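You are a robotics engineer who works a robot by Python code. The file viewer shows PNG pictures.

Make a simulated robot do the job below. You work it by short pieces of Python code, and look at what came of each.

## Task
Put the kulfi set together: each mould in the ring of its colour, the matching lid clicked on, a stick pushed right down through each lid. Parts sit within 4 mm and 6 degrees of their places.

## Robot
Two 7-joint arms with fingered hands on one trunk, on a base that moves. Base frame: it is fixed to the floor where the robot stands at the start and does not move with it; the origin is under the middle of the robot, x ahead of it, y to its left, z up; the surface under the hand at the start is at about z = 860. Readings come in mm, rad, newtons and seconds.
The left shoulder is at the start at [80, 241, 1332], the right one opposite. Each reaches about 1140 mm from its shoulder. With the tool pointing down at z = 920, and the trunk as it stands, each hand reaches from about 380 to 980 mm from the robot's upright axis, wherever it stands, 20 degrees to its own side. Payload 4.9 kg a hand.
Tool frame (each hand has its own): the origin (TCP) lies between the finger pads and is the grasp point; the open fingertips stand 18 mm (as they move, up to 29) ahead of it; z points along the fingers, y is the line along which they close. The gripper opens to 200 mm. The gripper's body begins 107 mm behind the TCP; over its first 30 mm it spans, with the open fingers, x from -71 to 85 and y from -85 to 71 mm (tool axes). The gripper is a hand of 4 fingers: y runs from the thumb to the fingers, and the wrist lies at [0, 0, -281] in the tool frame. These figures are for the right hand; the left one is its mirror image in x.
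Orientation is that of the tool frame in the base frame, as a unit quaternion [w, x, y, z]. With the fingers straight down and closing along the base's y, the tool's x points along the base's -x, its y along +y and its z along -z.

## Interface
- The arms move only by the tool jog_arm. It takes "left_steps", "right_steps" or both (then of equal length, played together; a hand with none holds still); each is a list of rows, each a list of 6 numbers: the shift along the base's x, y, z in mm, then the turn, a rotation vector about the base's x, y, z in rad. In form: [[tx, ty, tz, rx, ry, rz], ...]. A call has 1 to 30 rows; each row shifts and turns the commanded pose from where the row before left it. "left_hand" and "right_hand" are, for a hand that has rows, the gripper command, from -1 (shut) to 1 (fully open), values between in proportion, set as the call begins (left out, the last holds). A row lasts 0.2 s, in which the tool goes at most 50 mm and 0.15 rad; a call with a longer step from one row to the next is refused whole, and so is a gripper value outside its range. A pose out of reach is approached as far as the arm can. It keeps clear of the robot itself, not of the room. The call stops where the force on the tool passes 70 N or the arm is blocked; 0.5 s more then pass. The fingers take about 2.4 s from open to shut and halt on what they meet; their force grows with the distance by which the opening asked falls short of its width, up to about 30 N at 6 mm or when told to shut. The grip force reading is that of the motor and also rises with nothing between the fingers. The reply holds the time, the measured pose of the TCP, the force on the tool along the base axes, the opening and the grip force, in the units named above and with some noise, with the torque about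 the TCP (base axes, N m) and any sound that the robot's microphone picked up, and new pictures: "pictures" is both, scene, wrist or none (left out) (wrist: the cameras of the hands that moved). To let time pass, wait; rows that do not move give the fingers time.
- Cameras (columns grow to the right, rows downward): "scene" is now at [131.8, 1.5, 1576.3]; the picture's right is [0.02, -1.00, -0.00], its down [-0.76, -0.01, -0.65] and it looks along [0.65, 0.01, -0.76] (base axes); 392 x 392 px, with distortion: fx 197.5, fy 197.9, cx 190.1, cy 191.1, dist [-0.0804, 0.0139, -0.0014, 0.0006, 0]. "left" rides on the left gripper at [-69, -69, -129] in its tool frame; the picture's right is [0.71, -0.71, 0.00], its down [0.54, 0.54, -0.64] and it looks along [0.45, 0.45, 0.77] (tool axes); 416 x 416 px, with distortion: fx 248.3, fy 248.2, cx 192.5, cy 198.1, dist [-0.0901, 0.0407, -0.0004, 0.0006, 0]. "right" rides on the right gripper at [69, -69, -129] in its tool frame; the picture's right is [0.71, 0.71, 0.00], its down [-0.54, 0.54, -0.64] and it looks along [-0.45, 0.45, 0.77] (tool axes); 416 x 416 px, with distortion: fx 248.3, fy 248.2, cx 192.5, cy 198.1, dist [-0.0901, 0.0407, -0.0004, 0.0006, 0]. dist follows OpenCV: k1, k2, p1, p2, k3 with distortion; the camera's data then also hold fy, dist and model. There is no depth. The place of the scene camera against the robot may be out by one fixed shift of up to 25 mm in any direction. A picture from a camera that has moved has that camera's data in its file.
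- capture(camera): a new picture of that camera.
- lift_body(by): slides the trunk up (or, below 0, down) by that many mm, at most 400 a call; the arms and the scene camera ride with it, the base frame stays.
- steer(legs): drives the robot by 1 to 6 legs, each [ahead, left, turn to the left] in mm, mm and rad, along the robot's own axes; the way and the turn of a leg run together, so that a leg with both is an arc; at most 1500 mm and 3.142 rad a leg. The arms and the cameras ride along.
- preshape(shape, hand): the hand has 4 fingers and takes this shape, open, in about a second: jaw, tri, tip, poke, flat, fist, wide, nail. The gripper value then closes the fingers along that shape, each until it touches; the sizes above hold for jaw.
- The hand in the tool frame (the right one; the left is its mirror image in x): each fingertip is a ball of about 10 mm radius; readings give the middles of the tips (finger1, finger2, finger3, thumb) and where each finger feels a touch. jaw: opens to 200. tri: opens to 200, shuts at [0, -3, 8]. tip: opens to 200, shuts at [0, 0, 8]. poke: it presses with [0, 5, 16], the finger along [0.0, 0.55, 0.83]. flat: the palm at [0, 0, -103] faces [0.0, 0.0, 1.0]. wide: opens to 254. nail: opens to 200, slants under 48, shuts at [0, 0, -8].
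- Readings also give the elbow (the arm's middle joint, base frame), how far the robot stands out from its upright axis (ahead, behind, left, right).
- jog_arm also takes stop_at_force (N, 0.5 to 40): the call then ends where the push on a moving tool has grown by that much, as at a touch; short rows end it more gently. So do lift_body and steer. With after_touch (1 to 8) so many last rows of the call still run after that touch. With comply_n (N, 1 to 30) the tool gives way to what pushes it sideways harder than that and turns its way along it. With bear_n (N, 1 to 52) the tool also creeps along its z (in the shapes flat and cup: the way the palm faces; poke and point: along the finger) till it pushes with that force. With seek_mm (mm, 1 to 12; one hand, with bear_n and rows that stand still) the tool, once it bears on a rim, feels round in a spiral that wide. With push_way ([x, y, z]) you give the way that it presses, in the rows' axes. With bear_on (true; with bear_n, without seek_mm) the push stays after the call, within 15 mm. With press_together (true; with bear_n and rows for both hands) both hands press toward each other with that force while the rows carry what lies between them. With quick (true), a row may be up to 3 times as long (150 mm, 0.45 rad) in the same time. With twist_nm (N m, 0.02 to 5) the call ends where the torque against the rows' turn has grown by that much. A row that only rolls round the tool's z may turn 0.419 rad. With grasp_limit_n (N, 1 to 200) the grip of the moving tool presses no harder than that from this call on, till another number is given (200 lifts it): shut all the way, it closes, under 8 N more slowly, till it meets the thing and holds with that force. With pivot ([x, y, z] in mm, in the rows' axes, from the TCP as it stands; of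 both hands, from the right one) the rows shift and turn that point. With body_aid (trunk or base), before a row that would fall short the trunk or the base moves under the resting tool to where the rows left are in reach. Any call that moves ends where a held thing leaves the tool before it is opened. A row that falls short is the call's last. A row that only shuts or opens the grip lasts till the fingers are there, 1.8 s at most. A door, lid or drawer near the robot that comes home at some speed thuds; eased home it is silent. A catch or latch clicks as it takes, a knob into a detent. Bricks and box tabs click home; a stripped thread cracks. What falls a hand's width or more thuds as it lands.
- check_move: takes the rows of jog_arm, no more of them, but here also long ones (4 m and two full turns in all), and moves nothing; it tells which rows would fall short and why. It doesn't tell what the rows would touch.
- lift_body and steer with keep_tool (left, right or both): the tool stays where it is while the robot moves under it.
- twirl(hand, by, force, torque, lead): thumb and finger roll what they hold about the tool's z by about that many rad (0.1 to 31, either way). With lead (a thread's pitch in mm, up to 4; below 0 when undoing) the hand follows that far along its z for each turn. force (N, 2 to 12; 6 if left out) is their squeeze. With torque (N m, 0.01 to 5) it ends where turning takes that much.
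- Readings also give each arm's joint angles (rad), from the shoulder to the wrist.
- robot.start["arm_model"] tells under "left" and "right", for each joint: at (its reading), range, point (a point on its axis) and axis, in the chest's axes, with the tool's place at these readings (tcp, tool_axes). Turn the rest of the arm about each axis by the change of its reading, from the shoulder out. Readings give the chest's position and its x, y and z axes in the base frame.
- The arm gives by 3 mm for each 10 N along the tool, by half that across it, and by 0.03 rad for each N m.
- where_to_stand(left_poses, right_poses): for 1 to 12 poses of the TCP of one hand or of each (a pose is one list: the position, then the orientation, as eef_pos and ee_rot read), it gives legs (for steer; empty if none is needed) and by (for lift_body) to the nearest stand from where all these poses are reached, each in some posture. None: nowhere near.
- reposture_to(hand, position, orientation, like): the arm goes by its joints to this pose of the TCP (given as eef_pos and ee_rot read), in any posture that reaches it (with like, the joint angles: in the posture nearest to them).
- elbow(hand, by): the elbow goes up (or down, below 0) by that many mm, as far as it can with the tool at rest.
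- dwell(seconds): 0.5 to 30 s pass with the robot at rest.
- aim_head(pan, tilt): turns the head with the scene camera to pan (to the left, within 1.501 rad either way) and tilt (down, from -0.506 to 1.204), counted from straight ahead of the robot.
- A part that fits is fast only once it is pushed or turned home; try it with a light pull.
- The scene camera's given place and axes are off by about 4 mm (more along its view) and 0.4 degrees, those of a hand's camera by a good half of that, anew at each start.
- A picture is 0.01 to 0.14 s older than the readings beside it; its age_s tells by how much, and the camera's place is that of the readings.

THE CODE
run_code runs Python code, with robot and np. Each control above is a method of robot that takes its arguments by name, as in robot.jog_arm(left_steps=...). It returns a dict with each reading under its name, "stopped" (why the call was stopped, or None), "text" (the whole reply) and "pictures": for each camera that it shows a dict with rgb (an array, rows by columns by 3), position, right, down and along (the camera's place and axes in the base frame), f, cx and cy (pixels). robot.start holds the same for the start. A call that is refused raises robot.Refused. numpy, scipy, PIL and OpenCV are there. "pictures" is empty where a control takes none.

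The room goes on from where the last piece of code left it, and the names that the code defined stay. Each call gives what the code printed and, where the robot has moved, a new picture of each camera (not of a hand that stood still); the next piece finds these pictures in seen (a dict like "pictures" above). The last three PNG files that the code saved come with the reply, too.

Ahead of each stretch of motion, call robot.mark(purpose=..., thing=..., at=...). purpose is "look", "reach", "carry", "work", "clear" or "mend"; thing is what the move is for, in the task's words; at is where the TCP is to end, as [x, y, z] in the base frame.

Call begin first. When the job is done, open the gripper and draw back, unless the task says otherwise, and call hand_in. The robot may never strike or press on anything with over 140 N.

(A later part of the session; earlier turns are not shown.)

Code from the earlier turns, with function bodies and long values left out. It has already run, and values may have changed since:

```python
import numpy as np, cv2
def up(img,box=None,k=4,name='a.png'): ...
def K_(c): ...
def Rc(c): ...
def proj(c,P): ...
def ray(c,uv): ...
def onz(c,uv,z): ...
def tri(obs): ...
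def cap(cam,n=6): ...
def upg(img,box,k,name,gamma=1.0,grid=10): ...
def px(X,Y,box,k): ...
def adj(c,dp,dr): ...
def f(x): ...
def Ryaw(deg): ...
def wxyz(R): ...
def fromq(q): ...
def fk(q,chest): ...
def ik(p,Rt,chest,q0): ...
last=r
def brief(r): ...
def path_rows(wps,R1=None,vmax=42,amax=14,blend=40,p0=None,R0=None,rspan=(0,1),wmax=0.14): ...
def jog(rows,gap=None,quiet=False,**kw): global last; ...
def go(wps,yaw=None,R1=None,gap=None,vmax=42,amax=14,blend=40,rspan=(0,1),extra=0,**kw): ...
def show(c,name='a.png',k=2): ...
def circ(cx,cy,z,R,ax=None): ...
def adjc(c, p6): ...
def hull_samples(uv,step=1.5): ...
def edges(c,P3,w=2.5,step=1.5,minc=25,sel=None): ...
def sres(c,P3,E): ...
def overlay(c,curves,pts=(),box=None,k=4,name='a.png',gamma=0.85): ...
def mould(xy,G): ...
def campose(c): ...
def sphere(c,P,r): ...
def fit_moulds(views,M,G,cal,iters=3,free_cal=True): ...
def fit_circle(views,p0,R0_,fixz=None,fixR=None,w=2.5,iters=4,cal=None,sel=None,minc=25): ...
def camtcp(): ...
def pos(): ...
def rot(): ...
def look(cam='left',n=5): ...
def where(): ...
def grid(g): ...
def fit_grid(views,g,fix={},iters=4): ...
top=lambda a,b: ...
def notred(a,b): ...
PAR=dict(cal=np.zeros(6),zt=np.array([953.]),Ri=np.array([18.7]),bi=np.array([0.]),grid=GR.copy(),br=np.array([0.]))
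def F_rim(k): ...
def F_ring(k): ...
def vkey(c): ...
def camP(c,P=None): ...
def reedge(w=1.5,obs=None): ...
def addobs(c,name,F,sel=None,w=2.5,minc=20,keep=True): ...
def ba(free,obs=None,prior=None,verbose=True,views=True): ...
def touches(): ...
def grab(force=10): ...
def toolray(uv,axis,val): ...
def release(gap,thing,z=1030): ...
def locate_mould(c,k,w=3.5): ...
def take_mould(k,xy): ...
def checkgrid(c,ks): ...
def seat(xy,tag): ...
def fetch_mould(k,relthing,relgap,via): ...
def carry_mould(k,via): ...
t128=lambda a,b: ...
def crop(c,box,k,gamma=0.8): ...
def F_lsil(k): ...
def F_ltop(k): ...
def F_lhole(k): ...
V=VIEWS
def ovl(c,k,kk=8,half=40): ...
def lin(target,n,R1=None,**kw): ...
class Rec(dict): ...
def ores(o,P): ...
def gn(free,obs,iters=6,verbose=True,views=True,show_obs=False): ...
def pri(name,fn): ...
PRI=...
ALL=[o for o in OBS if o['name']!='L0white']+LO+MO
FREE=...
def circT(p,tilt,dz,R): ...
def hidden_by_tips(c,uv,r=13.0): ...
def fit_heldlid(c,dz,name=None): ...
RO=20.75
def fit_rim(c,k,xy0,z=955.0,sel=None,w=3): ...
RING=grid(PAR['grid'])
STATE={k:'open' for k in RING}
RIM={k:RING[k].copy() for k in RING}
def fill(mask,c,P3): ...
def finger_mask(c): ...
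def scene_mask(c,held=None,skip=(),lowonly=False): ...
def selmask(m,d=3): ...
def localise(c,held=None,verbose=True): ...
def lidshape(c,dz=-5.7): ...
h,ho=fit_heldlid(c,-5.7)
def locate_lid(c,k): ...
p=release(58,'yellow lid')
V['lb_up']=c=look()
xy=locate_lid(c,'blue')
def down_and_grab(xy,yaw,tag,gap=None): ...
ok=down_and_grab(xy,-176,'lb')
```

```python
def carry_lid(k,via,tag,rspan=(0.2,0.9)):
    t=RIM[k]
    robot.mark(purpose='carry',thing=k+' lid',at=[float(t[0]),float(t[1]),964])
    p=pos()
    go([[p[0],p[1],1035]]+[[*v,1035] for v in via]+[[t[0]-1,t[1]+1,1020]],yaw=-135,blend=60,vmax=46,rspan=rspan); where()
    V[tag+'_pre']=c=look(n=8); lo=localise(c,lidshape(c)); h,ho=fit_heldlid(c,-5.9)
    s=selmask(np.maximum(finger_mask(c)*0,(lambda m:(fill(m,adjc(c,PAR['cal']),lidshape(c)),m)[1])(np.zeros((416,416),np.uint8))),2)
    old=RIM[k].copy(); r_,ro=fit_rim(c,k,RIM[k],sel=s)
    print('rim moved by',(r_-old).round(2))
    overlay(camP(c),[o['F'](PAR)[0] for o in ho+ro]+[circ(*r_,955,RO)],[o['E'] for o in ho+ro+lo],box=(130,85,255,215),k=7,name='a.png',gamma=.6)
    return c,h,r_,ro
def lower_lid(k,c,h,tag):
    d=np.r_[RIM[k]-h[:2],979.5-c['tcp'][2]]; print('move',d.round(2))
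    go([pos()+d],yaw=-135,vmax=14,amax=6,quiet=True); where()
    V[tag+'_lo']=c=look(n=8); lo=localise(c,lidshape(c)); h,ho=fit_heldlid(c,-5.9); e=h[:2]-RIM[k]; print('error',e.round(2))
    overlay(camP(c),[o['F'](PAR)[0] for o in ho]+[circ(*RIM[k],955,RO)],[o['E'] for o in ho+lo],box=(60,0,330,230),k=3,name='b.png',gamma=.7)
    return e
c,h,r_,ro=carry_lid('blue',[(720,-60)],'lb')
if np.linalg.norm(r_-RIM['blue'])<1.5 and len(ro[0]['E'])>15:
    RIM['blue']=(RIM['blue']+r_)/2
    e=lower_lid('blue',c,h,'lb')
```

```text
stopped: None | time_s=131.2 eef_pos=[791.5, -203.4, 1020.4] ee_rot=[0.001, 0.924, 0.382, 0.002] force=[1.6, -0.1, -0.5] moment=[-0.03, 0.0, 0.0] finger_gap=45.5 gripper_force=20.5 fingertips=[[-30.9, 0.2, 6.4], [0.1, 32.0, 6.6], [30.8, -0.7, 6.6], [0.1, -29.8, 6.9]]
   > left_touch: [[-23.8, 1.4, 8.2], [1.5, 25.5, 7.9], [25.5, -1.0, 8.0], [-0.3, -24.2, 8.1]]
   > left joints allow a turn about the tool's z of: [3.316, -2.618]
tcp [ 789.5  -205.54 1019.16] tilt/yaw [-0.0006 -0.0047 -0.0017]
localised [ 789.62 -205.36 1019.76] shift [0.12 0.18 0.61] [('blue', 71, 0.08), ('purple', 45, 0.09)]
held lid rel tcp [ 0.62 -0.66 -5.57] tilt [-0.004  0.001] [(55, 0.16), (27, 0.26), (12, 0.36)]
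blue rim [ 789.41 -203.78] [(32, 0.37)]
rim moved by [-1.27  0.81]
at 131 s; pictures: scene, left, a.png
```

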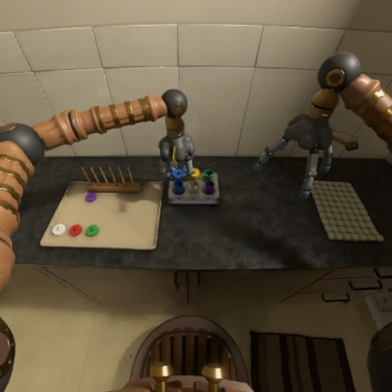

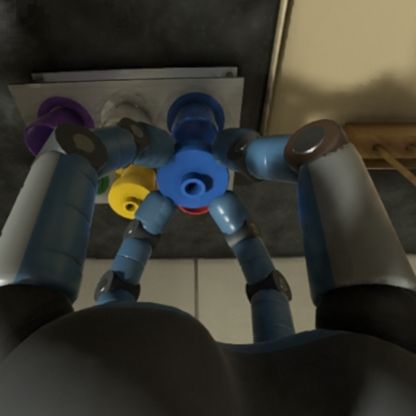

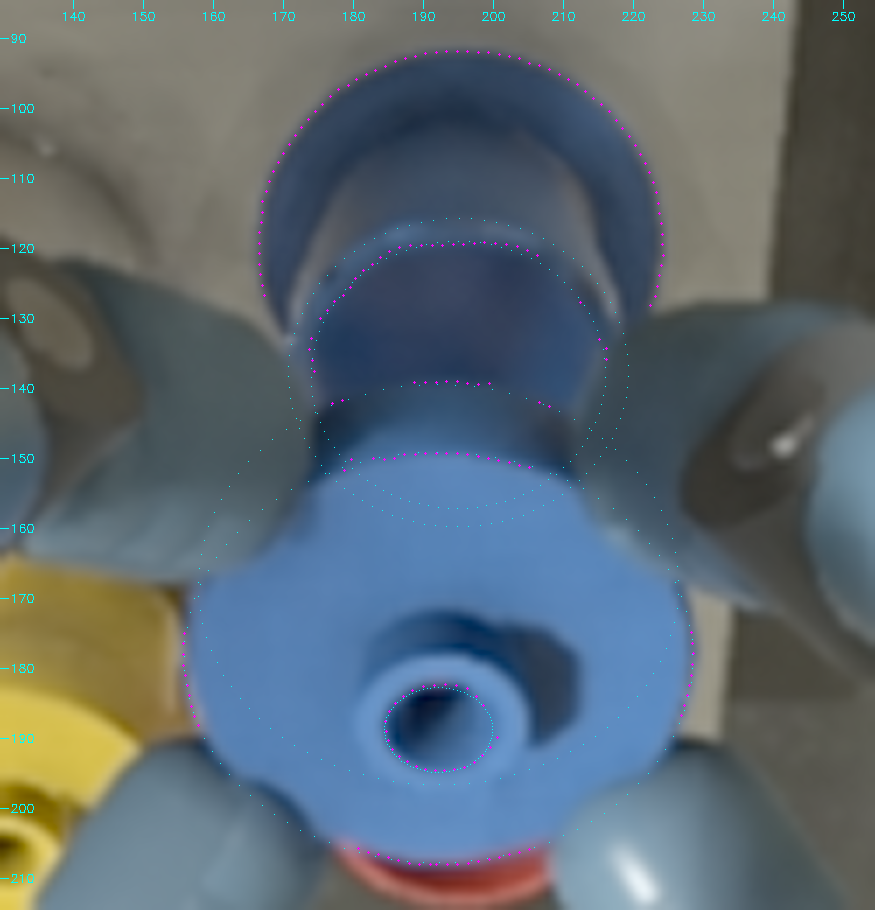

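```python
PAR['zs']=np.array([955.]);PAR['Rs']=np.array([18.0])
for k in RING: PAR['s_'+k]=RIM[k].copy()
def F_srim(k): return lambda P:(circ(*P['s_'+k],P['zs'][0],P['Rs'][0]),P['bi'][0])
SO=[]
def add_stand_view(c,n,rims,held,rings=True):
    m=finger_mask(c)
    if held is not None: fill(m,adjc(c,PAR['cal']),held)
    s=selmask(m,1); out=[]
    for k in rims: out.append(addobs(c,n+k,F_srim(k),sel=s,w=2,keep=False,minc=14))
    if rings:
        s=selmask(scene_mask(c,held))
        for k in RING:
            if k!='white': out.append(addobs(c,n+'R'+k,F_ring(k),sel=s,w=2,keep=False,minc=14))
    return out
def mouldshape(c): return np.r_[circ(*(c['tcp']+[0,0,10]),22),circ(*(c['tcp']+[0,0,-83]),13)]
st=dict(STATE); STATE['yellow']='open'
for n,rims in [('ly_pre',['yellow','purple','white','blue']),('ly_lo',['purple','white','blue']),('ly_t',['purple','white','blue'])]: SO+=add_stand_view(V[n],n,rims,lidshape(V[n]))
for n,rims in [('purple_set',['green','yellow']),('white_set',['yellow','red']),('blue_set',['red','yellow']),('white_pre',['green','red']),('blue_pre',['yellow','purple']),('purple_pre',['yellow'])]: SO+=add_stand_view(V[n],n,rims,mouldshape(V[n]))
STATE.update(st)
SO+=add_stand_view(V['lb_pre'],'lb_pre',['blue','purple'],lidshape(V['lb_pre']))
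SF=['zs','Rs']+['s_'+k for k in RING]
gn(SF,SO,iters=4,verbose=False); reedge(1.5,SO); gn(SF,SO,iters=4,show_obs=True)
print('--- all together')
gn(FREE+SF,ALL+SO+PRI,iters=4)
```

```text
zs [953.57] +- [0.15]
Rs [18.23] +- [0.02]
s_red [ 858.57 -202.03] +- [0.24 0.12]
s_yellow [ 858.63 -268.52] +- [0.14 0.08]
s_green [ 860.52 -334.83] +- [0.23 0.16]
s_blue [ 790.92 -204.08] +- [0.06 0.07]
s_white [ 791.99 -268.82] +- [0.06 0.05]
s_purple [ 793.95 -335.81] +- [0.07 0.08]
view rms [0.3832 0.2893 0.7874 0.001  0.0014 0.0009] cost 358.1
[('ly_preyellow', 32, 0.11), ('ly_prepurple', 109, 0.14), ('ly_prewhite', 109, 0.07), ('ly_preblue', 115, 0.14), ('ly_preRred', 57, 0.07), ('ly_preRyellow', 68, 0.1), ('ly_preRgreen', 50, 0.08), ('ly_preRblue', 91, 0.08), ('ly_preRpurple', 92, 0.06), ('ly_lopurple', 135, 0.09), ('ly_lowhite', 122, 0.12), ('ly_loblue', 135, 0.07), ('ly_loRred', 28, 0.05), ('ly_loRyellow', 44, 0.14), ('ly_loRblue', 108, 0.06), ('ly_loRpurple', 108, 0.07), ('ly_tpurple', 132, 0.11), ('ly_twhite', 121, 0.14), ('ly_tblue', 144, 0.07), ('ly_tRyellow', 28, 0.1), ('ly_tRgreen', 5, 0.05), ('ly_tRblue', 114, 0.07), ('ly_tRpurple', 117, 0.08), ('purple_setgreen', 60, 0.37), ('purple_setRyellow', 7, 0.05), ('purple_setRblue', 43, 0.06), ('purple_setRpurple', 5, 0.07), ('white_setyellow', 60, 0.33), ('white_setRred', 5, 0.09), ('white_setRgreen', 7, 0.12), ('white_setRblue', 7, 0.68), ('white_setRpurple', 13, 0.11), ('blue_setred', 48, 0.29), ('blue_setRyellow', 6, 0.12), ('blue_setRblue', 10, 0.09), ('blue_setRpurple', 26, 0.1), ('white_pregreen', 29, 0.3), ('white_prered', 22, 0.11), ('white_preRblue', 63, 0.07), ('white_preRpurple', 60, 0.06), ('blue_preyellow', 22, 0.39), ('blue_prepurple', 18, 0.3), ('blue_preRblue', 72, 0.25), ('blue_preRpurple', 44, 0.75), ('purple_preyellow',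 23, 0.56), ('purple_preRblue', 52, 0.08), ('purple_preRpurple', 72, 0.08), ('lb_preblue', 27, 0.36), ('lb_prepurple', 8, 0.63), ('lb_preRblue', 71, 0.1), ('lb_preRpurple', 46, 0.09)]
--- all together
cal [-0.3489  0.1607 -1.5275 -0.0038 -0.0003 -0.0001] +- [0.2166 0.4107 0.4845 0.0008 0.0008 0.0008]
zt [954.92] +- [0.55]
Ri [18.07] +- [0.06]
bi [0.15] +- [0.05]
br [-0.02] +- [0.06]
grid [ 825.77 -268.53    0.01   66.31  911.63   28.99] +- [0.36 0.22 0.   0.11 0.7  0.08]
lid [864.17 876.84  24.45 885.3    5.01] +- [0.48 0.5  0.03 0.5  0.02]
m_red [587.13 -49.6 ] +- [0.28 0.25]
m_green [675.64  79.27] +- [0.25 0.24]
m_purple [722.67 140.84] +- [0.25 0.26]
m_blue [722.06 213.05] +- [0.28 0.28]
m_yellow [721.33 285.38] +- [0.33 0.32]
l_red [602.64 210.96] +- [0.33 0.29]
l_yellow [761.08 -36.75] +- [0.36 0.29]
l_green [603.4  138.93] +- [0.31 0.29]
l_blue [655.83 178.14] +- [0.31 0.29]
l_white [601.68 283.04] +- [0.36 0.31]
l_purple [773.76 204.38] +- [0.38 0.41]
h_red [588.24 -50.45] +- [0.35 0.32]
h_green [678.42  79.1 ] +- [0.53 0.54]
h_yellow [721.99 284.43] +- [0.35 0.35]
h_purple [723.08 142.04] +- [0.31 0.33]
h_blue [722.39 213.48] +- [0.3  0.33]
zs [953.73] +- [0.66]
Rs [18.31] +- [0.05]
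s_red [ 858.43 -201.56] +- [0.45 0.27]
s_yellow [ 858.5  -268.17] +- [0.4  0.24]
s_green [ 860.43 -334.6 ] +- [0.45 0.3 ]
s_blue [ 790.6  -203.64] +- [0.33 0.24]
s_white [ 791.74 -268.57] +- [0.33 0.22]
s_purple [ 793.79 -335.68] +- [0.34 0.27]
view rms [0.3466 0.3391 0.4426 0.0013 0.0014 0.0008] cost 936.9
poor: [('L1green', 46, 0.36), ('yhblue', 143, 0.43), ('phblueh', 33, 0.33), ('purple_setgreen', 60, 0.34), ('white_setyellow', 60, 0.36), ('white_setRblue', 7, 0.6), ('blue_preyellow', 22, 0.49), ('blue_preRpurple', 44, 0.74), ('purple_preyellow', 23, 0.57), ('lb_prepurple', 8, 0.59)]
at 131 s; pictures: none, as the robot has not moved
```

```python
RING=grid(PAR['grid'])
for k in RING: RIM[k]=PAR['s_'+k].copy()
def fit_rim(c,k,xy0,sel=None,w=2.5):
    key='tmp_s'; PAR[key]=np.array(xy0,float)
    s=lambda a,b: (not hidden_by_tips(c,a,12.5)) and (sel is None or sel(a,b))
    Fi=lambda P:(circ(*P[key],P['zs'][0],P['Rs'][0]),P['bi'][0])
    os_=[addobs(c,'in'+k,Fi,sel=s,w=w,keep=False,minc=12)]
    gn([key],os_,iters=4,verbose=False,views=False); reedge(1.5,os_); gn([key],os_,iters=4,verbose=False,views=False)
    print(k,'rim',PAR[key].round(2),[(len(o['E']),round(float(np.median(abs(ores(o,PAR)))*.25),2)) for o in os_ if len(o['E'])])
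    return PAR[key].copy(),os_
def press_lid(k,e,tag):
    robot.mark(purpose='work',thing=k+' lid',at=[float(RIM[k][0]),float(RIM[k][1]),964.])
    rows=[[float(-e[0]/2*.8),float(-e[1]/2*.8),-2,0,0,0]]*2+[[0,0,-2.5,0,0,0]]*7
    r=jog(rows,stop_at_force=11); where()
    V[tag+'_t']=c=look(); lo=localise(c,lidshape(c)); h,ho=fit_heldlid(c,-5.9); print('error',(h[:2]-RIM[k]).round(2),'lid top z',h[2].round(2))
    upg(c['f32'],(120,95,265,225),5,'c.png',0.7)
    ok='snap' in r['text'] or 'click' in r['text']
    if ok: STATE[k]='lid'; LIDC[k]=h.copy()
    return ok
LIDC={}
c=V['lb_pre']; localise(c,lidshape(c)); h,ho=fit_heldlid(c,-5.9)
e=lower_lid('blue',c,h,'lb')
if np.linalg.norm(e)<1.6: print(press_lid('blue',e,'lb'))
```

```text
localised [ 789.55 -205.05 1019.86] shift [0.05 0.49 0.7 ] [('blue', 74, 0.07), ('purple', 46, 0.1)]
held lid rel tcp [ 0.51 -0.67 -5.42] tilt [-0.002  0.002] [(54, 0.18), (27, 0.29), (12, 0.39)]
move [  0.54   2.08 -40.36]
tcp [ 790.58 -201.21  980.01] tilt/yaw [0.0012 0.001  0.0075]
localised [ 790.38 -200.59  979.65] shift [-0.19  0.63 -0.36] [('yellow', 13, 0.1), ('blue', 54, 0.05), ('purple', 42, 0.06)]
held lid rel tcp [ 0.87 -0.26 -5.68] tilt [0.011 0.012] [(56, 0.17), (29, 0.37), (17, 0.41)]
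error [0.65 2.79]
at 133 s; pictures: scene, left, b.png
```

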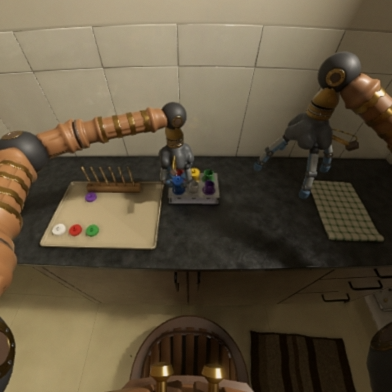

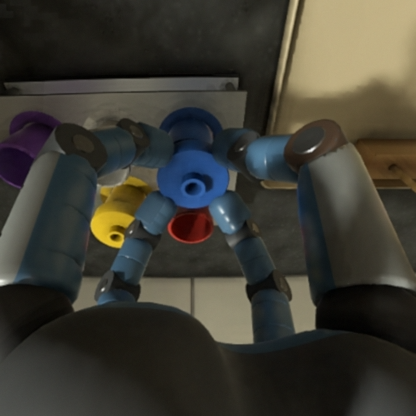

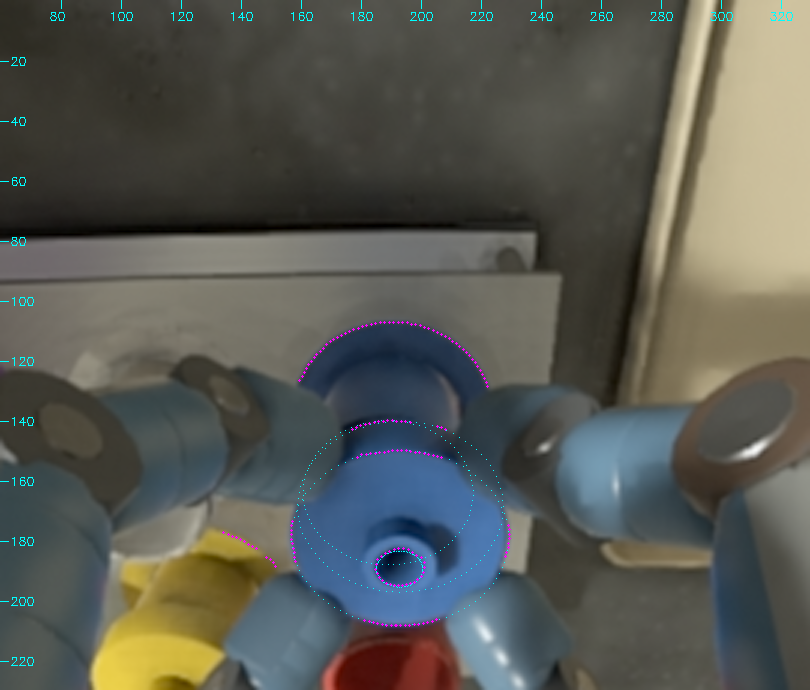

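```python
def nudge_lid(k,e,dz,tag):
    jog([[float(-e[0]/2),float(-e[1]/2),dz/2,0,0,0]]*2,quiet=True); where()
    V[tag+'_lo2']=c=look(n=8); lo=localise(c,lidshape(c)); h,ho=fit_heldlid(c,-5.9); e=h[:2]-RIM[k]; print('error',e.round(2))
    return e
e=nudge_lid('blue',e*0.9,-3,'lb')
if np.linalg.norm(e)<1.4: print(press_lid('blue',e,'lb'))
```

```text
tcp [ 789.7  -203.18  976.28] tilt/yaw [ 0.0035 -0.0008  0.0038]
localised [ 789.39 -202.88  976.09] shift [-0.31  0.3  -0.19] [('yellow', 12, 0.11), ('blue', 51, 0.06), ('purple', 38, 0.07)]
held lid rel tcp [ 1.21 -0.29 -6.09] tilt [0.009 0.007] [(56, 0.12), (29, 0.36), (3, 0.6)]
error [0.01 0.47]
stopped: stopped in row 9 (left hand): the force on the tool changed by as much as was asked; the commanded pose now lies on the row's line, as far along as the tool got | time_s=136.5 eef_pos=[789.3, -201.1, 963.6] ee_rot=[-0.001, 0.923, 0.385, 0.001] force=[0.0, -0.1, 2.0] moment=[0.02, -0.05, 0.04] finger_gap=46.0 gripper_force=20.0 fingertips=[[-31.1, 0.5, 6.9], [-0.9, 32.7, 6.5], [31.1, 0.9, 7.1], [0.1, -29.8, 6.9]]
   > left_touch: [[-24.1, 0.7, 8.4], [0.5, 25.3, 8.4], [25.6, -0.2, 8.5], [-1.0, -24.3, 8.4]]
   > left joints allow a turn about the tool's z of: [3.316, -2.793]
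   > heard: snap
   > stopped in row 9 (left hand): the force on the tool changed by as much as was asked; the commanded pose now lies on the row's line, as far along as the tool got
tcp [ 790.11 -203.34  963.28] tilt/yaw [ 0.0007 -0.0008  0.0028]
localised [ 790.07 -203.08  963.46] shift [-0.04  0.26  0.18] [('yellow', 9, 0.07), ('blue', 46, 0.06), ('purple', 32, 0.07)]
held lid rel tcp [ 1.8  -0.52 -6.83] tilt [ 0.009 -0.004] [(57, 0.11), (29, 0.44), (3, 0.84)]
error [1.28 0.04] lid top z 956.63
True
at 137 s; pictures: scene, left, c.png
```

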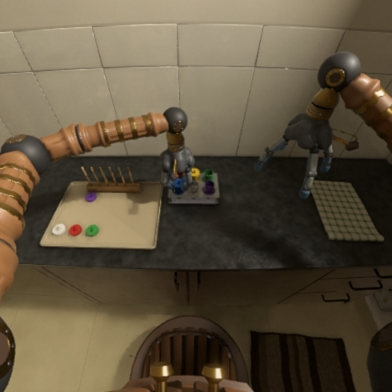

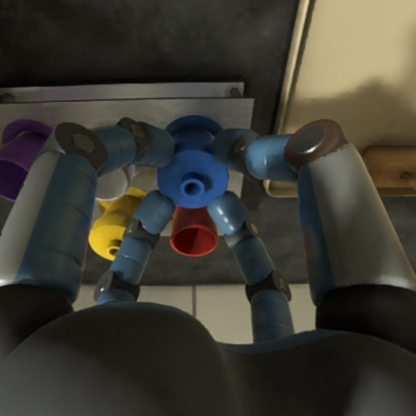

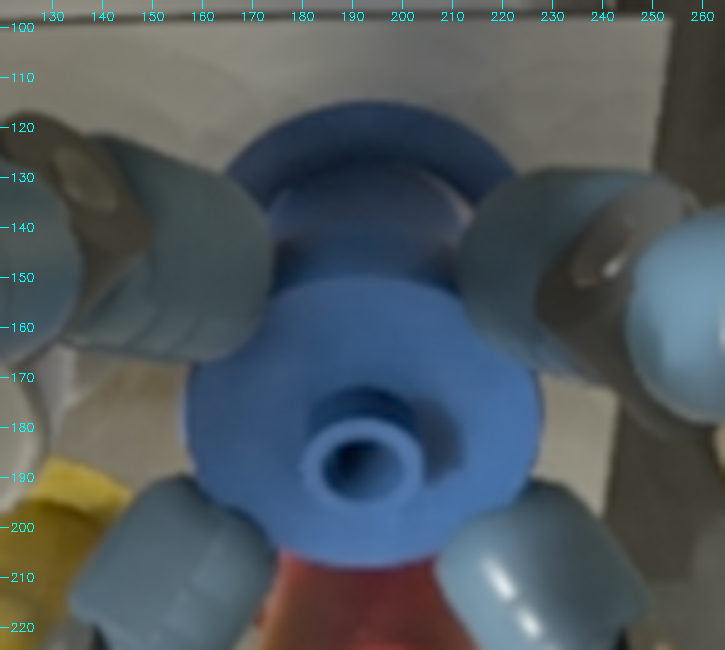

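```python
def fetch_lid(k,relthing,via,yaw,tag,gap=63):
    p=release(58,relthing)
    xy=PAR['l_'+k].copy()
    robot.mark(purpose='reach',thing=k+' lid',at=[float(xy[0]),float(xy[1]),883])
    go([[p[0],p[1],1030]]+[[*v,1030] for v in via]+[[*xy,975],[*xy,925]],yaw=yaw,blend=50,vmax=46,rspan=(0.2,0.85),quiet=True); where()
    V[tag+'_up']=c=look(); xy2=locate_lid(c,k)
    if np.linalg.norm(xy2-xy)>4: print('check'); return False
    return down_and_grab(xy2,yaw,tag,gap=gap)
ok=fetch_lid('green','blue lid',[(720,-90)],-135,'lg'); print(ok)
```

```text
tcp [604.71 138.94 923.86] tilt/yaw [ 0.001  -0.0016  0.0042]
green lid at [603.28 139.74] was [603.4 138.9] [(68, 0.18), (23, 0.05), (23, 0.21)]
stopped: stopped in row 10 (left hand): the force on the tool changed by as much as was asked; the commanded pose now lies on the row's line, as far along as the tool got | time_s=144.2 eef_pos=[604.3, 141.5, 883.5] ee_rot=[0.0, 0.925, 0.381, -0.001] force=[-0.8, 0.0, -0.6] moment=[0.01, -0.03, 0.03] finger_gap=64.4 gripper_force=0.0 fingertips=[[-42.2, -0.1, 7.3], [-0.3, 42.3, 7.7], [41.5, 0.9, 7.7], [0.1, -41.2, 7.2]]
   > left joints allow a turn about the tool's z of: [3.142, -3.316]
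   > stopped in row 10 (left hand): the force on the tool changed by as much as was asked; the commanded pose now lies on the row's line, as far along as the tool got
tcp [604.27 138.03 883.05] tilt/yaw [-0.001   0.0026 -0.0055]
stopped: None | time_s=145.7 eef_pos=[604.2, 140.8, 881.6] ee_rot=[0.0, 0.925, 0.381, -0.002] force=[-1.2, 0.0, 1.0] moment=[-0.01, 0.01, 0.03] finger_gap=45.6 gripper_force=20.1 fingertips=[[-30.7, -0.6, 7.5], [0.1, 30.7, 6.6], [30.3, -0.9, 7.4], [-0.2, -30.0, 6.9]]
   > left_mean force: [0.1, 0.05, 1.77]
   > left_touch: [[-23.6, -0.6, 8.2], [0.0, 24.9, 8.1], [24.1, 0.3, 8.2], [-0.3, -23.5, 8.5]]
   > left joints allow a turn about the tool's z of: [3.142, -3.316]
tcp [603.63 138.89 882.56] tilt/yaw [ 0.0006  0.0014 -0.004 ]
True
at 146 s; pictures: scene, left, a.png, b.png
```

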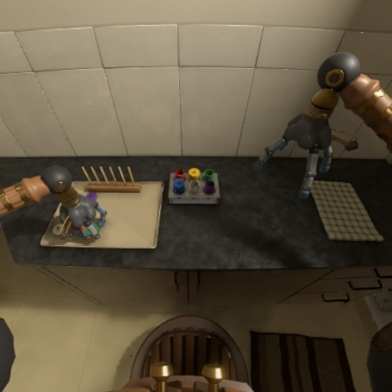

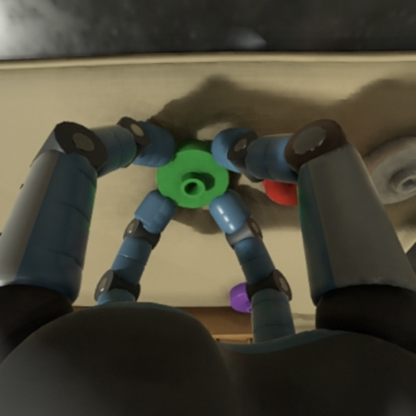

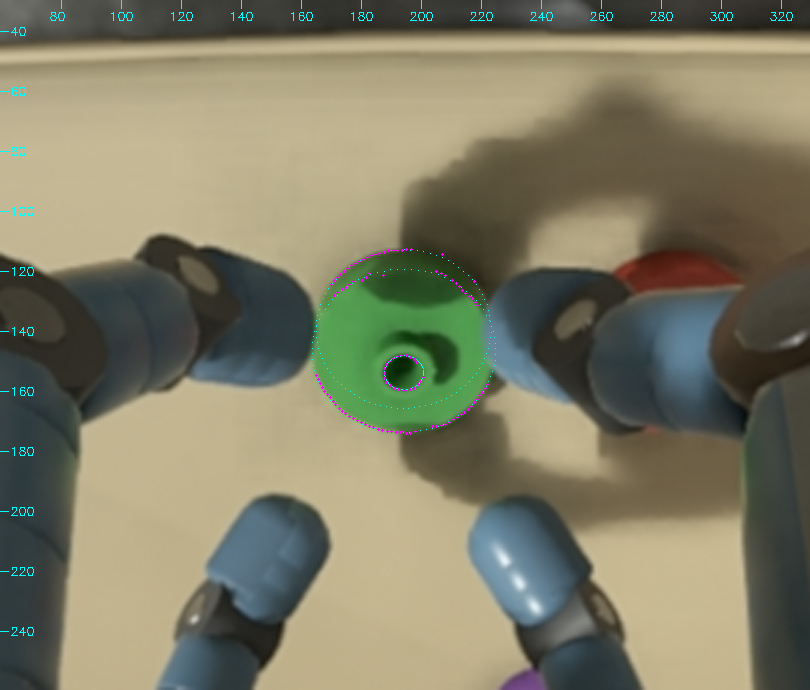

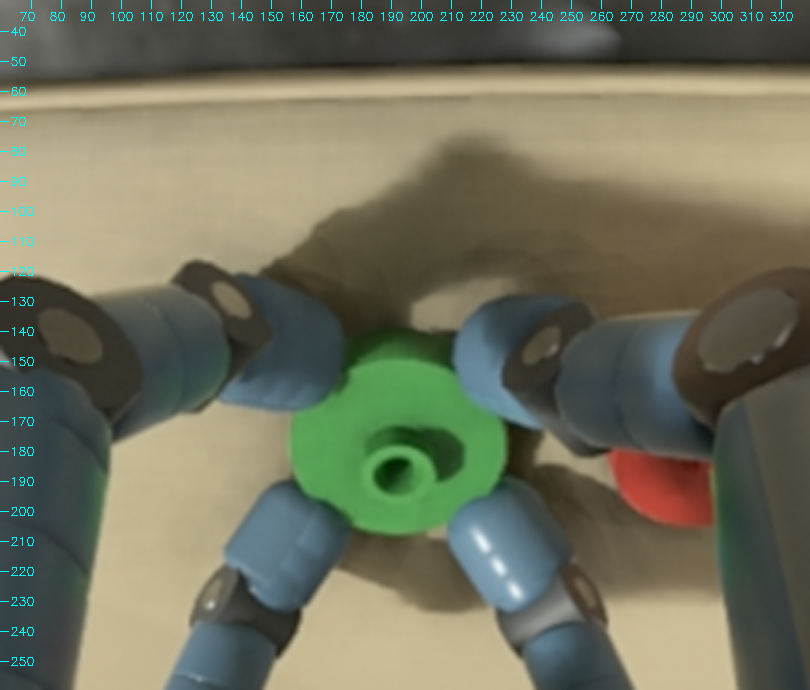

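```python
def carry_lid(k,via,tag,rspan=(0.2,0.9)):
    t=RIM[k]
    robot.mark(purpose='carry',thing=k+' lid',at=[float(t[0]),float(t[1]),964])
    p=pos(); tt=[t[0]-0.8,t[1]+0.6]
    go([[p[0],p[1],1045]]+[[*v,1048] for v in via]+[[*tt,1050],[*tt,1018]],yaw=-135,blend=55,vmax=46,amax=11,rspan=rspan); where()
    V[tag+'_pre']=c=look(n=8); lo=localise(c,lidshape(c)); h,ho=fit_heldlid(c,-5.9)
    m=np.zeros((416,416),np.uint8); fill(m,adjc(c,PAR['cal']),lidshape(c)); s=selmask(m,2)
    old=RIM[k].copy(); r_,ro=fit_rim(c,k,RIM[k],sel=s)
    print('rim moved by',(r_-old).round(2))
    overlay(camP(c),[o['F'](PAR)[0] for o in ho+ro]+[circ(*r_,954,RO)],[o['E'] for o in ho+ro+lo],box=(130,85,255,215),k=6,name='a.png',gamma=.6)
    return c,h,r_,ro
def lower_lid(k,c,h,tag):
    d=np.r_[RIM[k]-h[:2],982-c['tcp'][2]]; print('move',d.round(2))
    go([pos()+d],yaw=-135,vmax=12,amax=5,quiet=True); where()
    V[tag+'_lo']=c=look(n=8); lo=localise(c,lidshape(c)); h,ho=fit_heldlid(c,-5.9); e=h[:2]-RIM[k]; print('error',e.round(2))
    return e
def press_lid(k,e,tag):
    robot.mark(purpose='work',thing=k+' lid',at=[float(RIM[k][0]),float(RIM[k][1]),964.])
    rows=[[float(-e[0]/2*.9),float(-e[1]/2*.9),-2.5,0,0,0]]*2+[[0,0,-2.7,0,0,0]]*7
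    r=jog(rows,stop_at_force=11); where()
    V[tag+'_t']=c=look(); lo=localise(c,lidshape(c)); h,ho=fit_heldlid(c,-5.9); print('error',(h[:2]-RIM[k]).round(2),'lid top z',h[2].round(2))
    upg(c['f32'],(120,95,265,225),5,'c.png',0.7)
    ok='snap' in r['text'] or 'click' in r['text']
    if ok: STATE[k]='lid'; LIDC[k]=h.copy()
    return ok
def put_lid(k,via,tag):
    c,h,r_,ro=carry_lid(k,via,tag)
    if np.linalg.norm(r_-RIM[k])<1.6 and len(ro[0]['E'])>12:
        RIM[k]=(RIM[k]+r_)/2
        e=lower_lid(k,c,h,tag)
        if np.linalg.norm(e)<3: print('snapped:',press_lid(k,e,tag))
put_lid('green',[],'lg')
```

```text
stopped: None | time_s=150.8 eef_pos=[858.0, -331.5, 1017.5] ee_rot=[0.002, 0.925, 0.38, -0.001] force=[-0.8, 0.1, -0.6] moment=[-0.01, -0.01, -0.01] finger_gap=45.7 gripper_force=19.8 fingertips=[[-30.7, 0.1, 7.1], [0.1, 30.7, 6.6], [31.1, -0.1, 6.9], [-0.2, -30.0, 6.9]]
   > left_touch: [[-24.2, 0.1, 8.8], [-0.1, 24.6, 8.8], [24.2, 0.0, 7.5], [0.0, -24.3, 8.3]]
   > left joints allow a turn about the tool's z of: [3.142, -2.618]
tcp [ 859.19 -332.93 1017.37] tilt/yaw [-0.0038 -0.0007 -0.0045]
localised [ 858.88 -333.43 1018.3 ] shift [-0.31 -0.5   0.93] [('red', 50, 0.07), ('yellow', 56, 0.12), ('green', 72, 0.07), ('blue', 60, 0.06), ('purple', 87, 0.1)]
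held lid rel tcp [ 0.95 -0.81 -5.88] tilt [-0.009  0.015] [(56, 0.13), (25, 0.36), (14, 0.75)]
green rim [ 859.85 -334.19] [(35, 0.12)]
rim moved by [-0.58  0.41]
move [  0.31  -0.15 -36.3 ]
tcp [ 858.57 -332.14  981.2 ] tilt/yaw [-0.0024  0.001   0.0047]
localised [ 859.15 -333.28  981.59] shift [ 0.57 -1.14  0.39] [('red', 45, 0.06), ('yellow', 26, 0.24), ('green', 40, 0.07), ('blue', 77, 0.06), ('purple', 103, 0.1)]
held lid rel tcp [ 0.64 -0.69 -5.42] tilt [-0.005  0.022] [(55, 0.17), (26, 0.44), (16, 0.46)]
error [-0.36  0.43]
stopped: stopped in row 9 (left hand): the force on the tool changed by as much as was asked; the commanded pose now lies on the row's line, as far along as the tool got | time_s=154.9 eef_pos=[860.7, -331.2, 963.9] ee_rot=[0.001, 0.923, 0.385, -0.001] force=[0.0, 0.5, 3.0] moment=[0.02, 0.04, 0.01] finger_gap=45.9 gripper_force=20.0 fingertips=[[-30.7, 0.1, 7.1], [0.1, 30.7, 6.6], [31.1, -0.1, 6.9], [-0.2, -30.0, 6.9]]
   > left_touch: [[-23.3, 0.6, 7.4], [0.8, 24.7, 8.5], [24.0, -0.3, 8.3], [-0.9, -24.2, 8.2]]
   > left joints allow a turn about the tool's z of: [3.142, -2.793]
   > heard: snap
   > stopped in row 9 (left hand): the force on the tool changed by as much as was asked; the commanded pose now lies on the row's line, as far along as the tool got
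tcp [ 861.28 -334.21  963.73] tilt/yaw [-0.0045  0.0017  0.0048]
localised [ 860.61 -333.93  963.99] shift [-0.67  0.28  0.26] [('red', 42, 0.06), ('green', 33, 0.09), ('blue', 60, 0.07), ('purple', 106, 0.08)]
held lid rel tcp [ 0.88 -0.56 -5.61] tilt [0.004 0.028] [(54, 0.12), (22, 0.47), (2, 0.32)]
error [ 1.35 -0.1 ] lid top z 958.38
snapped: True
at 155 s; pictures: scene, left, a.png, c.png
```

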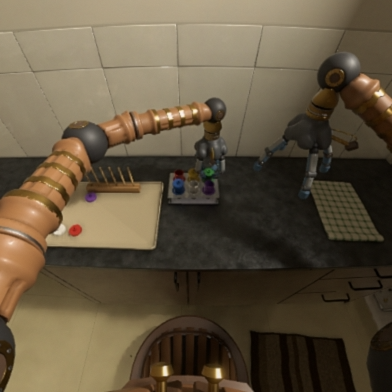

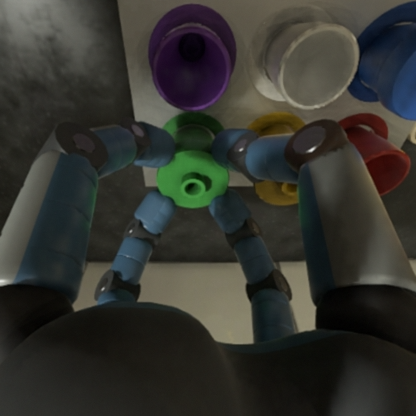

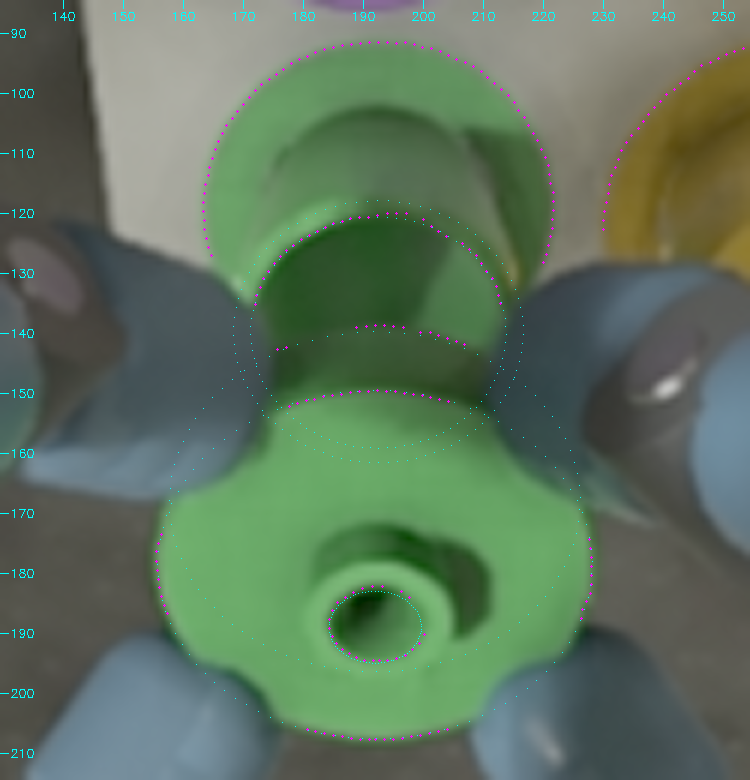

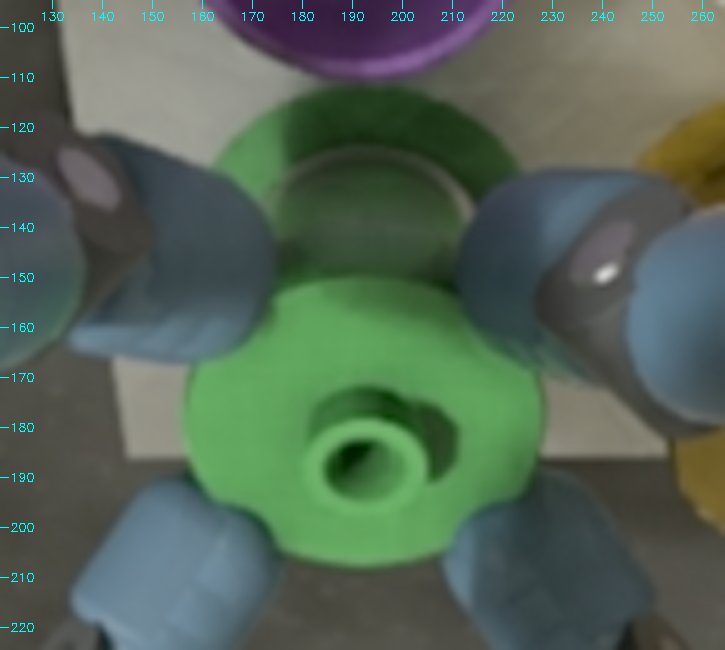

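```python
ok=fetch_lid('red','green lid',[(705,-70)],-135,'lr'); print(ok)
if ok: put_lid('red',[(730,-70)],'lr')
```

```text
tcp [602.32 211.59 924.31] tilt/yaw [ 0.0035 -0.0001  0.0045]
red lid at [601.16 212.44] was [602.6 211. ] [(62, 0.46), (37, 0.09), (22, 0.13)]
stopped: stopped in row 10 (left hand): the force on the tool changed by as much as was asked; the commanded pose now lies on the row's line, as far along as the tool got | time_s=163.9 eef_pos=[601.6, 212.9, 885.0] ee_rot=[-0.001, 0.925, 0.38, 0.0] force=[-0.5, 1.6, 0.1] moment=[0.0, 0.01, 0.0] finger_gap=61.6 gripper_force=0.1 fingertips=[[-41.3, 0.8, 7.2], [-0.3, 40.9, 8.0], [41.1, 0.5, 7.4], [0.5, -41.0, 7.3]]
   > left joints allow a turn about the tool's z of: [2.793, -3.491]
   > stopped in row 10 (left hand): the force on the tool changed by as much as was asked; the commanded pose now lies on the row's line, as far along as the tool got
tcp [601.36 211.15 884.21] tilt/yaw [ 0.0018  0.0019 -0.007 ]
stopped: None | time_s=165.2 eef_pos=[601.2, 213.4, 883.1] ee_rot=[-0.002, 0.925, 0.38, 0.0] force=[0.1, -0.8, 0.3] moment=[0.02, 0.0, -0.03] finger_gap=42.7 gripper_force=20.0 fingertips=[[-29.7, 1.1, 6.6], [0.9, 32.3, 7.7], [31.0, -0.4, 8.0], [-0.2, -29.1, 7.9]]
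   > left_mean force: [-0.21, 0.13, 1.95]
   > left_touch: [[-23.0, -0.4, 8.8], [0.0, 26.5, 8.3], [25.0, 0.1, 8.2], [0.0, -21.9, 8.7]]
   > left joints allow a turn about the tool's z of: [2.793, -3.491]
tcp [601.45 211.38 883.06] tilt/yaw [ 0.0017  0.0035 -0.0055]
True
stopped: None | time_s=170.0 eef_pos=[858.4, -198.1, 1017.2] ee_rot=[-0.001, 0.923, 0.386, 0.0] force=[0.3, 0.1, 0.3] moment=[-0.01, -0.02, -0.01] finger_gap=43.0 gripper_force=20.0 fingertips=[[-29.7, 1.1, 6.6], [0.4, 32.1, 6.3], [31.0, -0.4, 8.0], [-0.2, -29.1, 7.9]]
   > left_touch: [[-22.6, 0.1, 7.9], [1.1, 25.7, 7.5], [24.3, -0.1, 7.9], [0.0, -22.6, 8.4]]
   > left joints allow a turn about the tool's z of: [3.142, -2.793]
tcp [ 858.21 -200.33 1017.03] tilt/yaw [ 0.001  -0.0024  0.0035]
localised [ 858.06 -199.58 1017.97] shift [-0.15  0.75  0.94] [('red', 59, 0.09), ('yellow', 57, 0.11), ('green', 49, 0.05), ('blue', 49, 0.07), ('purple', 72, 0.1)]
held lid rel tcp [ 2.02 -1.13 -5.67] tilt [0.005 0.013] [(54, 0.14), (26, 0.51), (20, 0.61)]
red rim [ 858.86 -201.83] [(34, 0.13)]
rim moved by [ 0.43 -0.27]
move [ -1.44  -0.99 -35.97]
tcp [ 856.15 -201.26  981.54] tilt/yaw [-0.0036 -0.0004 -0.002 ]
localised [ 856.55 -200.77  981.75] shift [0.4  0.49 0.22] [('red', 28, 0.05), ('yellow', 23, 0.08), ('green', 39, 0.04), ('blue', 66, 0.05), ('purple', 57, 0.1)]
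held lid rel tcp [ 2.08 -1.31 -5.95] tilt [-0.009  0.012] [(53, 0.15), (26, 0.42), (11, 0.31)]
error [-0.02 -0.38]
stopped: stopped in row 9 (left hand): the force on the tool changed by as much as was asked; the commanded pose now lies on the row's line, as far along as the tool got | time_s=174.2 eef_pos=[855.7, -200.1, 963.4] ee_rot=[0.0, 0.924, 0.383, 0.0] force=[-0.3, 0.2, 2.3] moment=[0.0, 0.0, -0.02] finger_gap=42.7 gripper_force=20.0 fingertips=[[-29.3, 0.0, 7.0], [0.3, 31.8, 7.4], [31.0, -0.4, 8.0], [-0.2, -28.8, 6.3]]
   > left_touch: [[-23.4, -0.1, 8.3], [0.1, 26.1, 7.6], [25.7, 0.1, 7.9], [-0.1, -22.4, 8.2]]
   > left joints allow a turn about the tool's z of: [3.142, -2.793]
   > heard: snap
   > stopped in row 9 (left hand): the force on the tool changed by as much as was asked; the commanded pose now lies on the row's line, as far along as the tool got
tcp [ 856.11 -201.84  965.03] tilt/yaw [-0.0003  0.0008 -0.0011]
localised [ 856.54 -201.28  964.47] shift [ 0.43  0.57 -0.56] [('red', 17, 0.07), ('green', 33, 0.06), ('blue', 71, 0.07), ('purple', 48, 0.11)]
held lid rel tcp [ 2.56 -1.01 -6.49] tilt [0.008 0.009] [(50, 0.1), (24, 0.33), (3, 0.62)]
error [ 0.46 -0.59] lid top z 957.98
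snapped: True
at 174 s; pictures: scene, left, b.png, a.png, c.png
```

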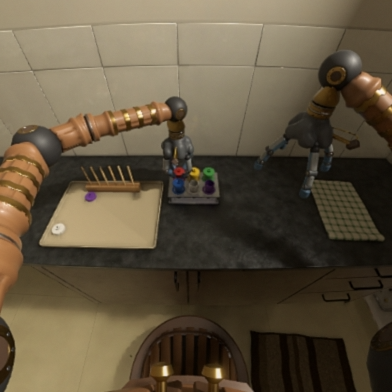

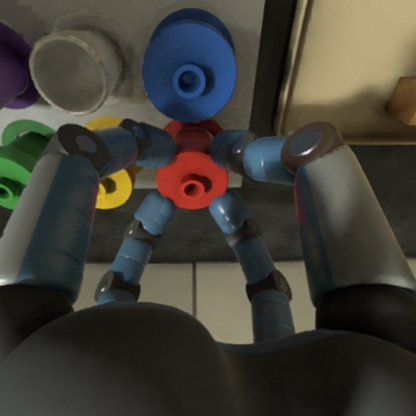

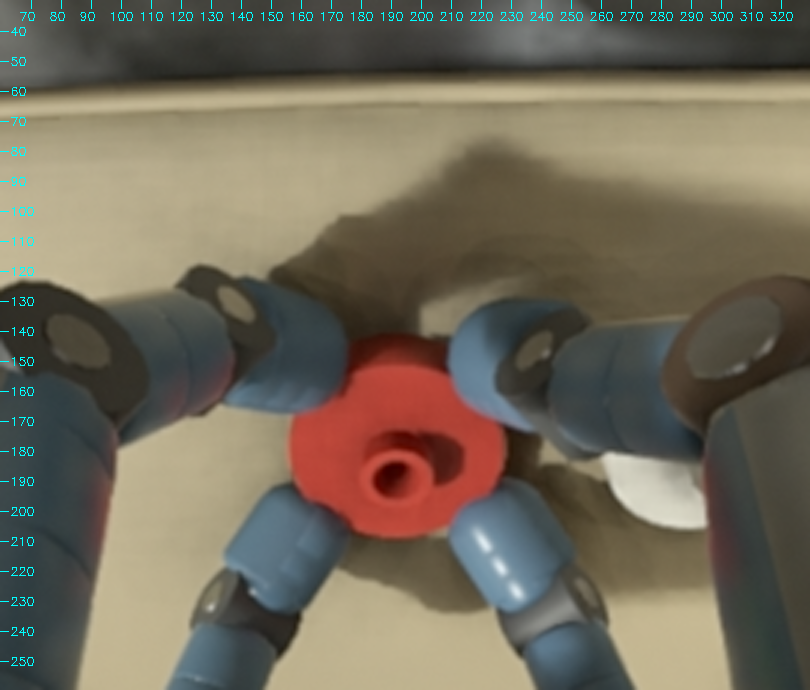

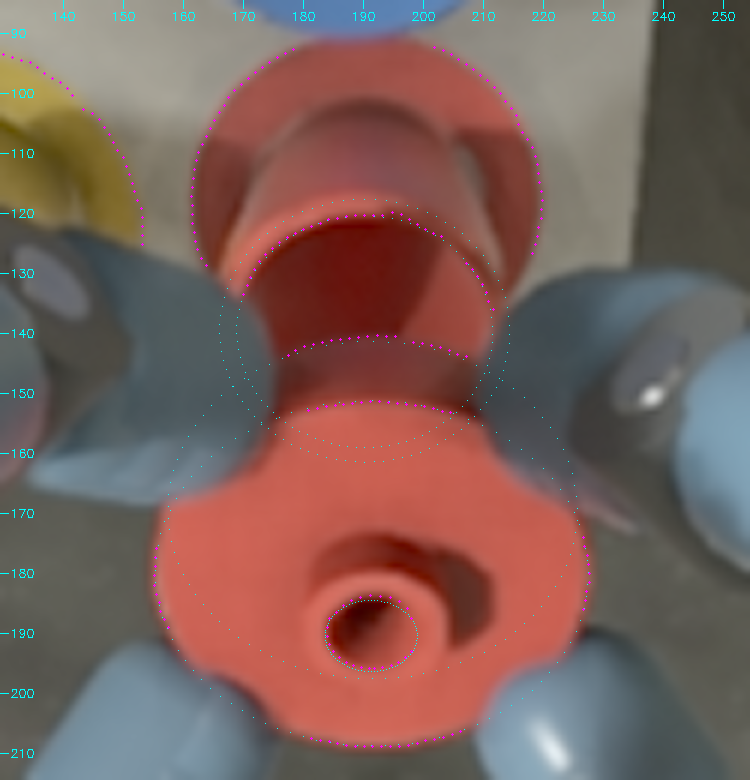

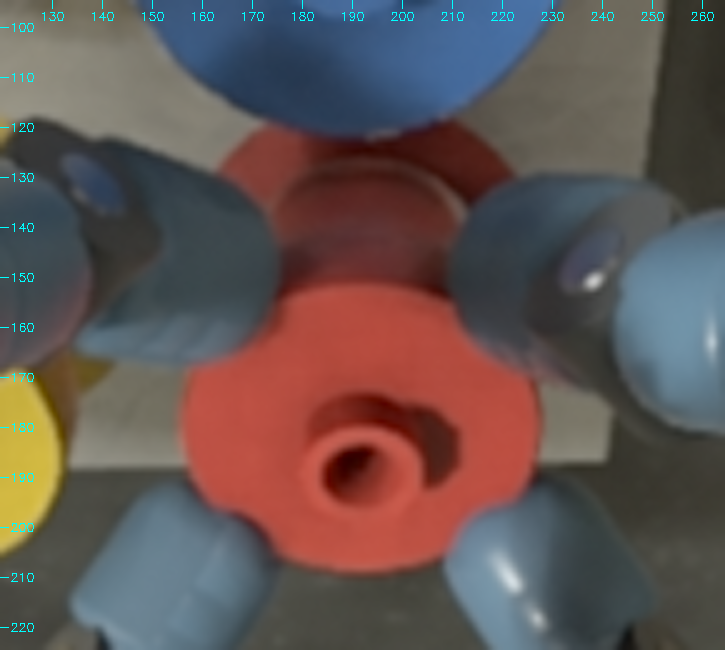

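```python
c=V['white_held']; cc=camP(c)
upg(c['f32'],(150,0,290,130),7,'a.png',0.8)
for z in (864.2,872,880): print(z,onz(cc,[(u,60) for u in (245,250,255,260,263)],z)[:,1].round(1))
c=V['white_up']; upg(c['f32'],(150,0,290,130),7,'b.png',0.8); cc=camP(c)
for z in (864.2,872,880): print(z,onz(cc,[(u,60) for u in (235,240,245,248)],z)[:,1].round(1))
```

```text
864.2 [322.9 326.8 330.7 334.6 337. ]
872 [321.4 325.2 329.  332.8 335. ]
880 [320.  323.6 327.2 330.8 333. ]
864.2 [323.  328.1 333.1 336.1]
872 [321.8 326.7 331.6 334.6]
880 [320.6 325.4 330.1 333. ]
at 174 s; pictures: a.png, b.png
```

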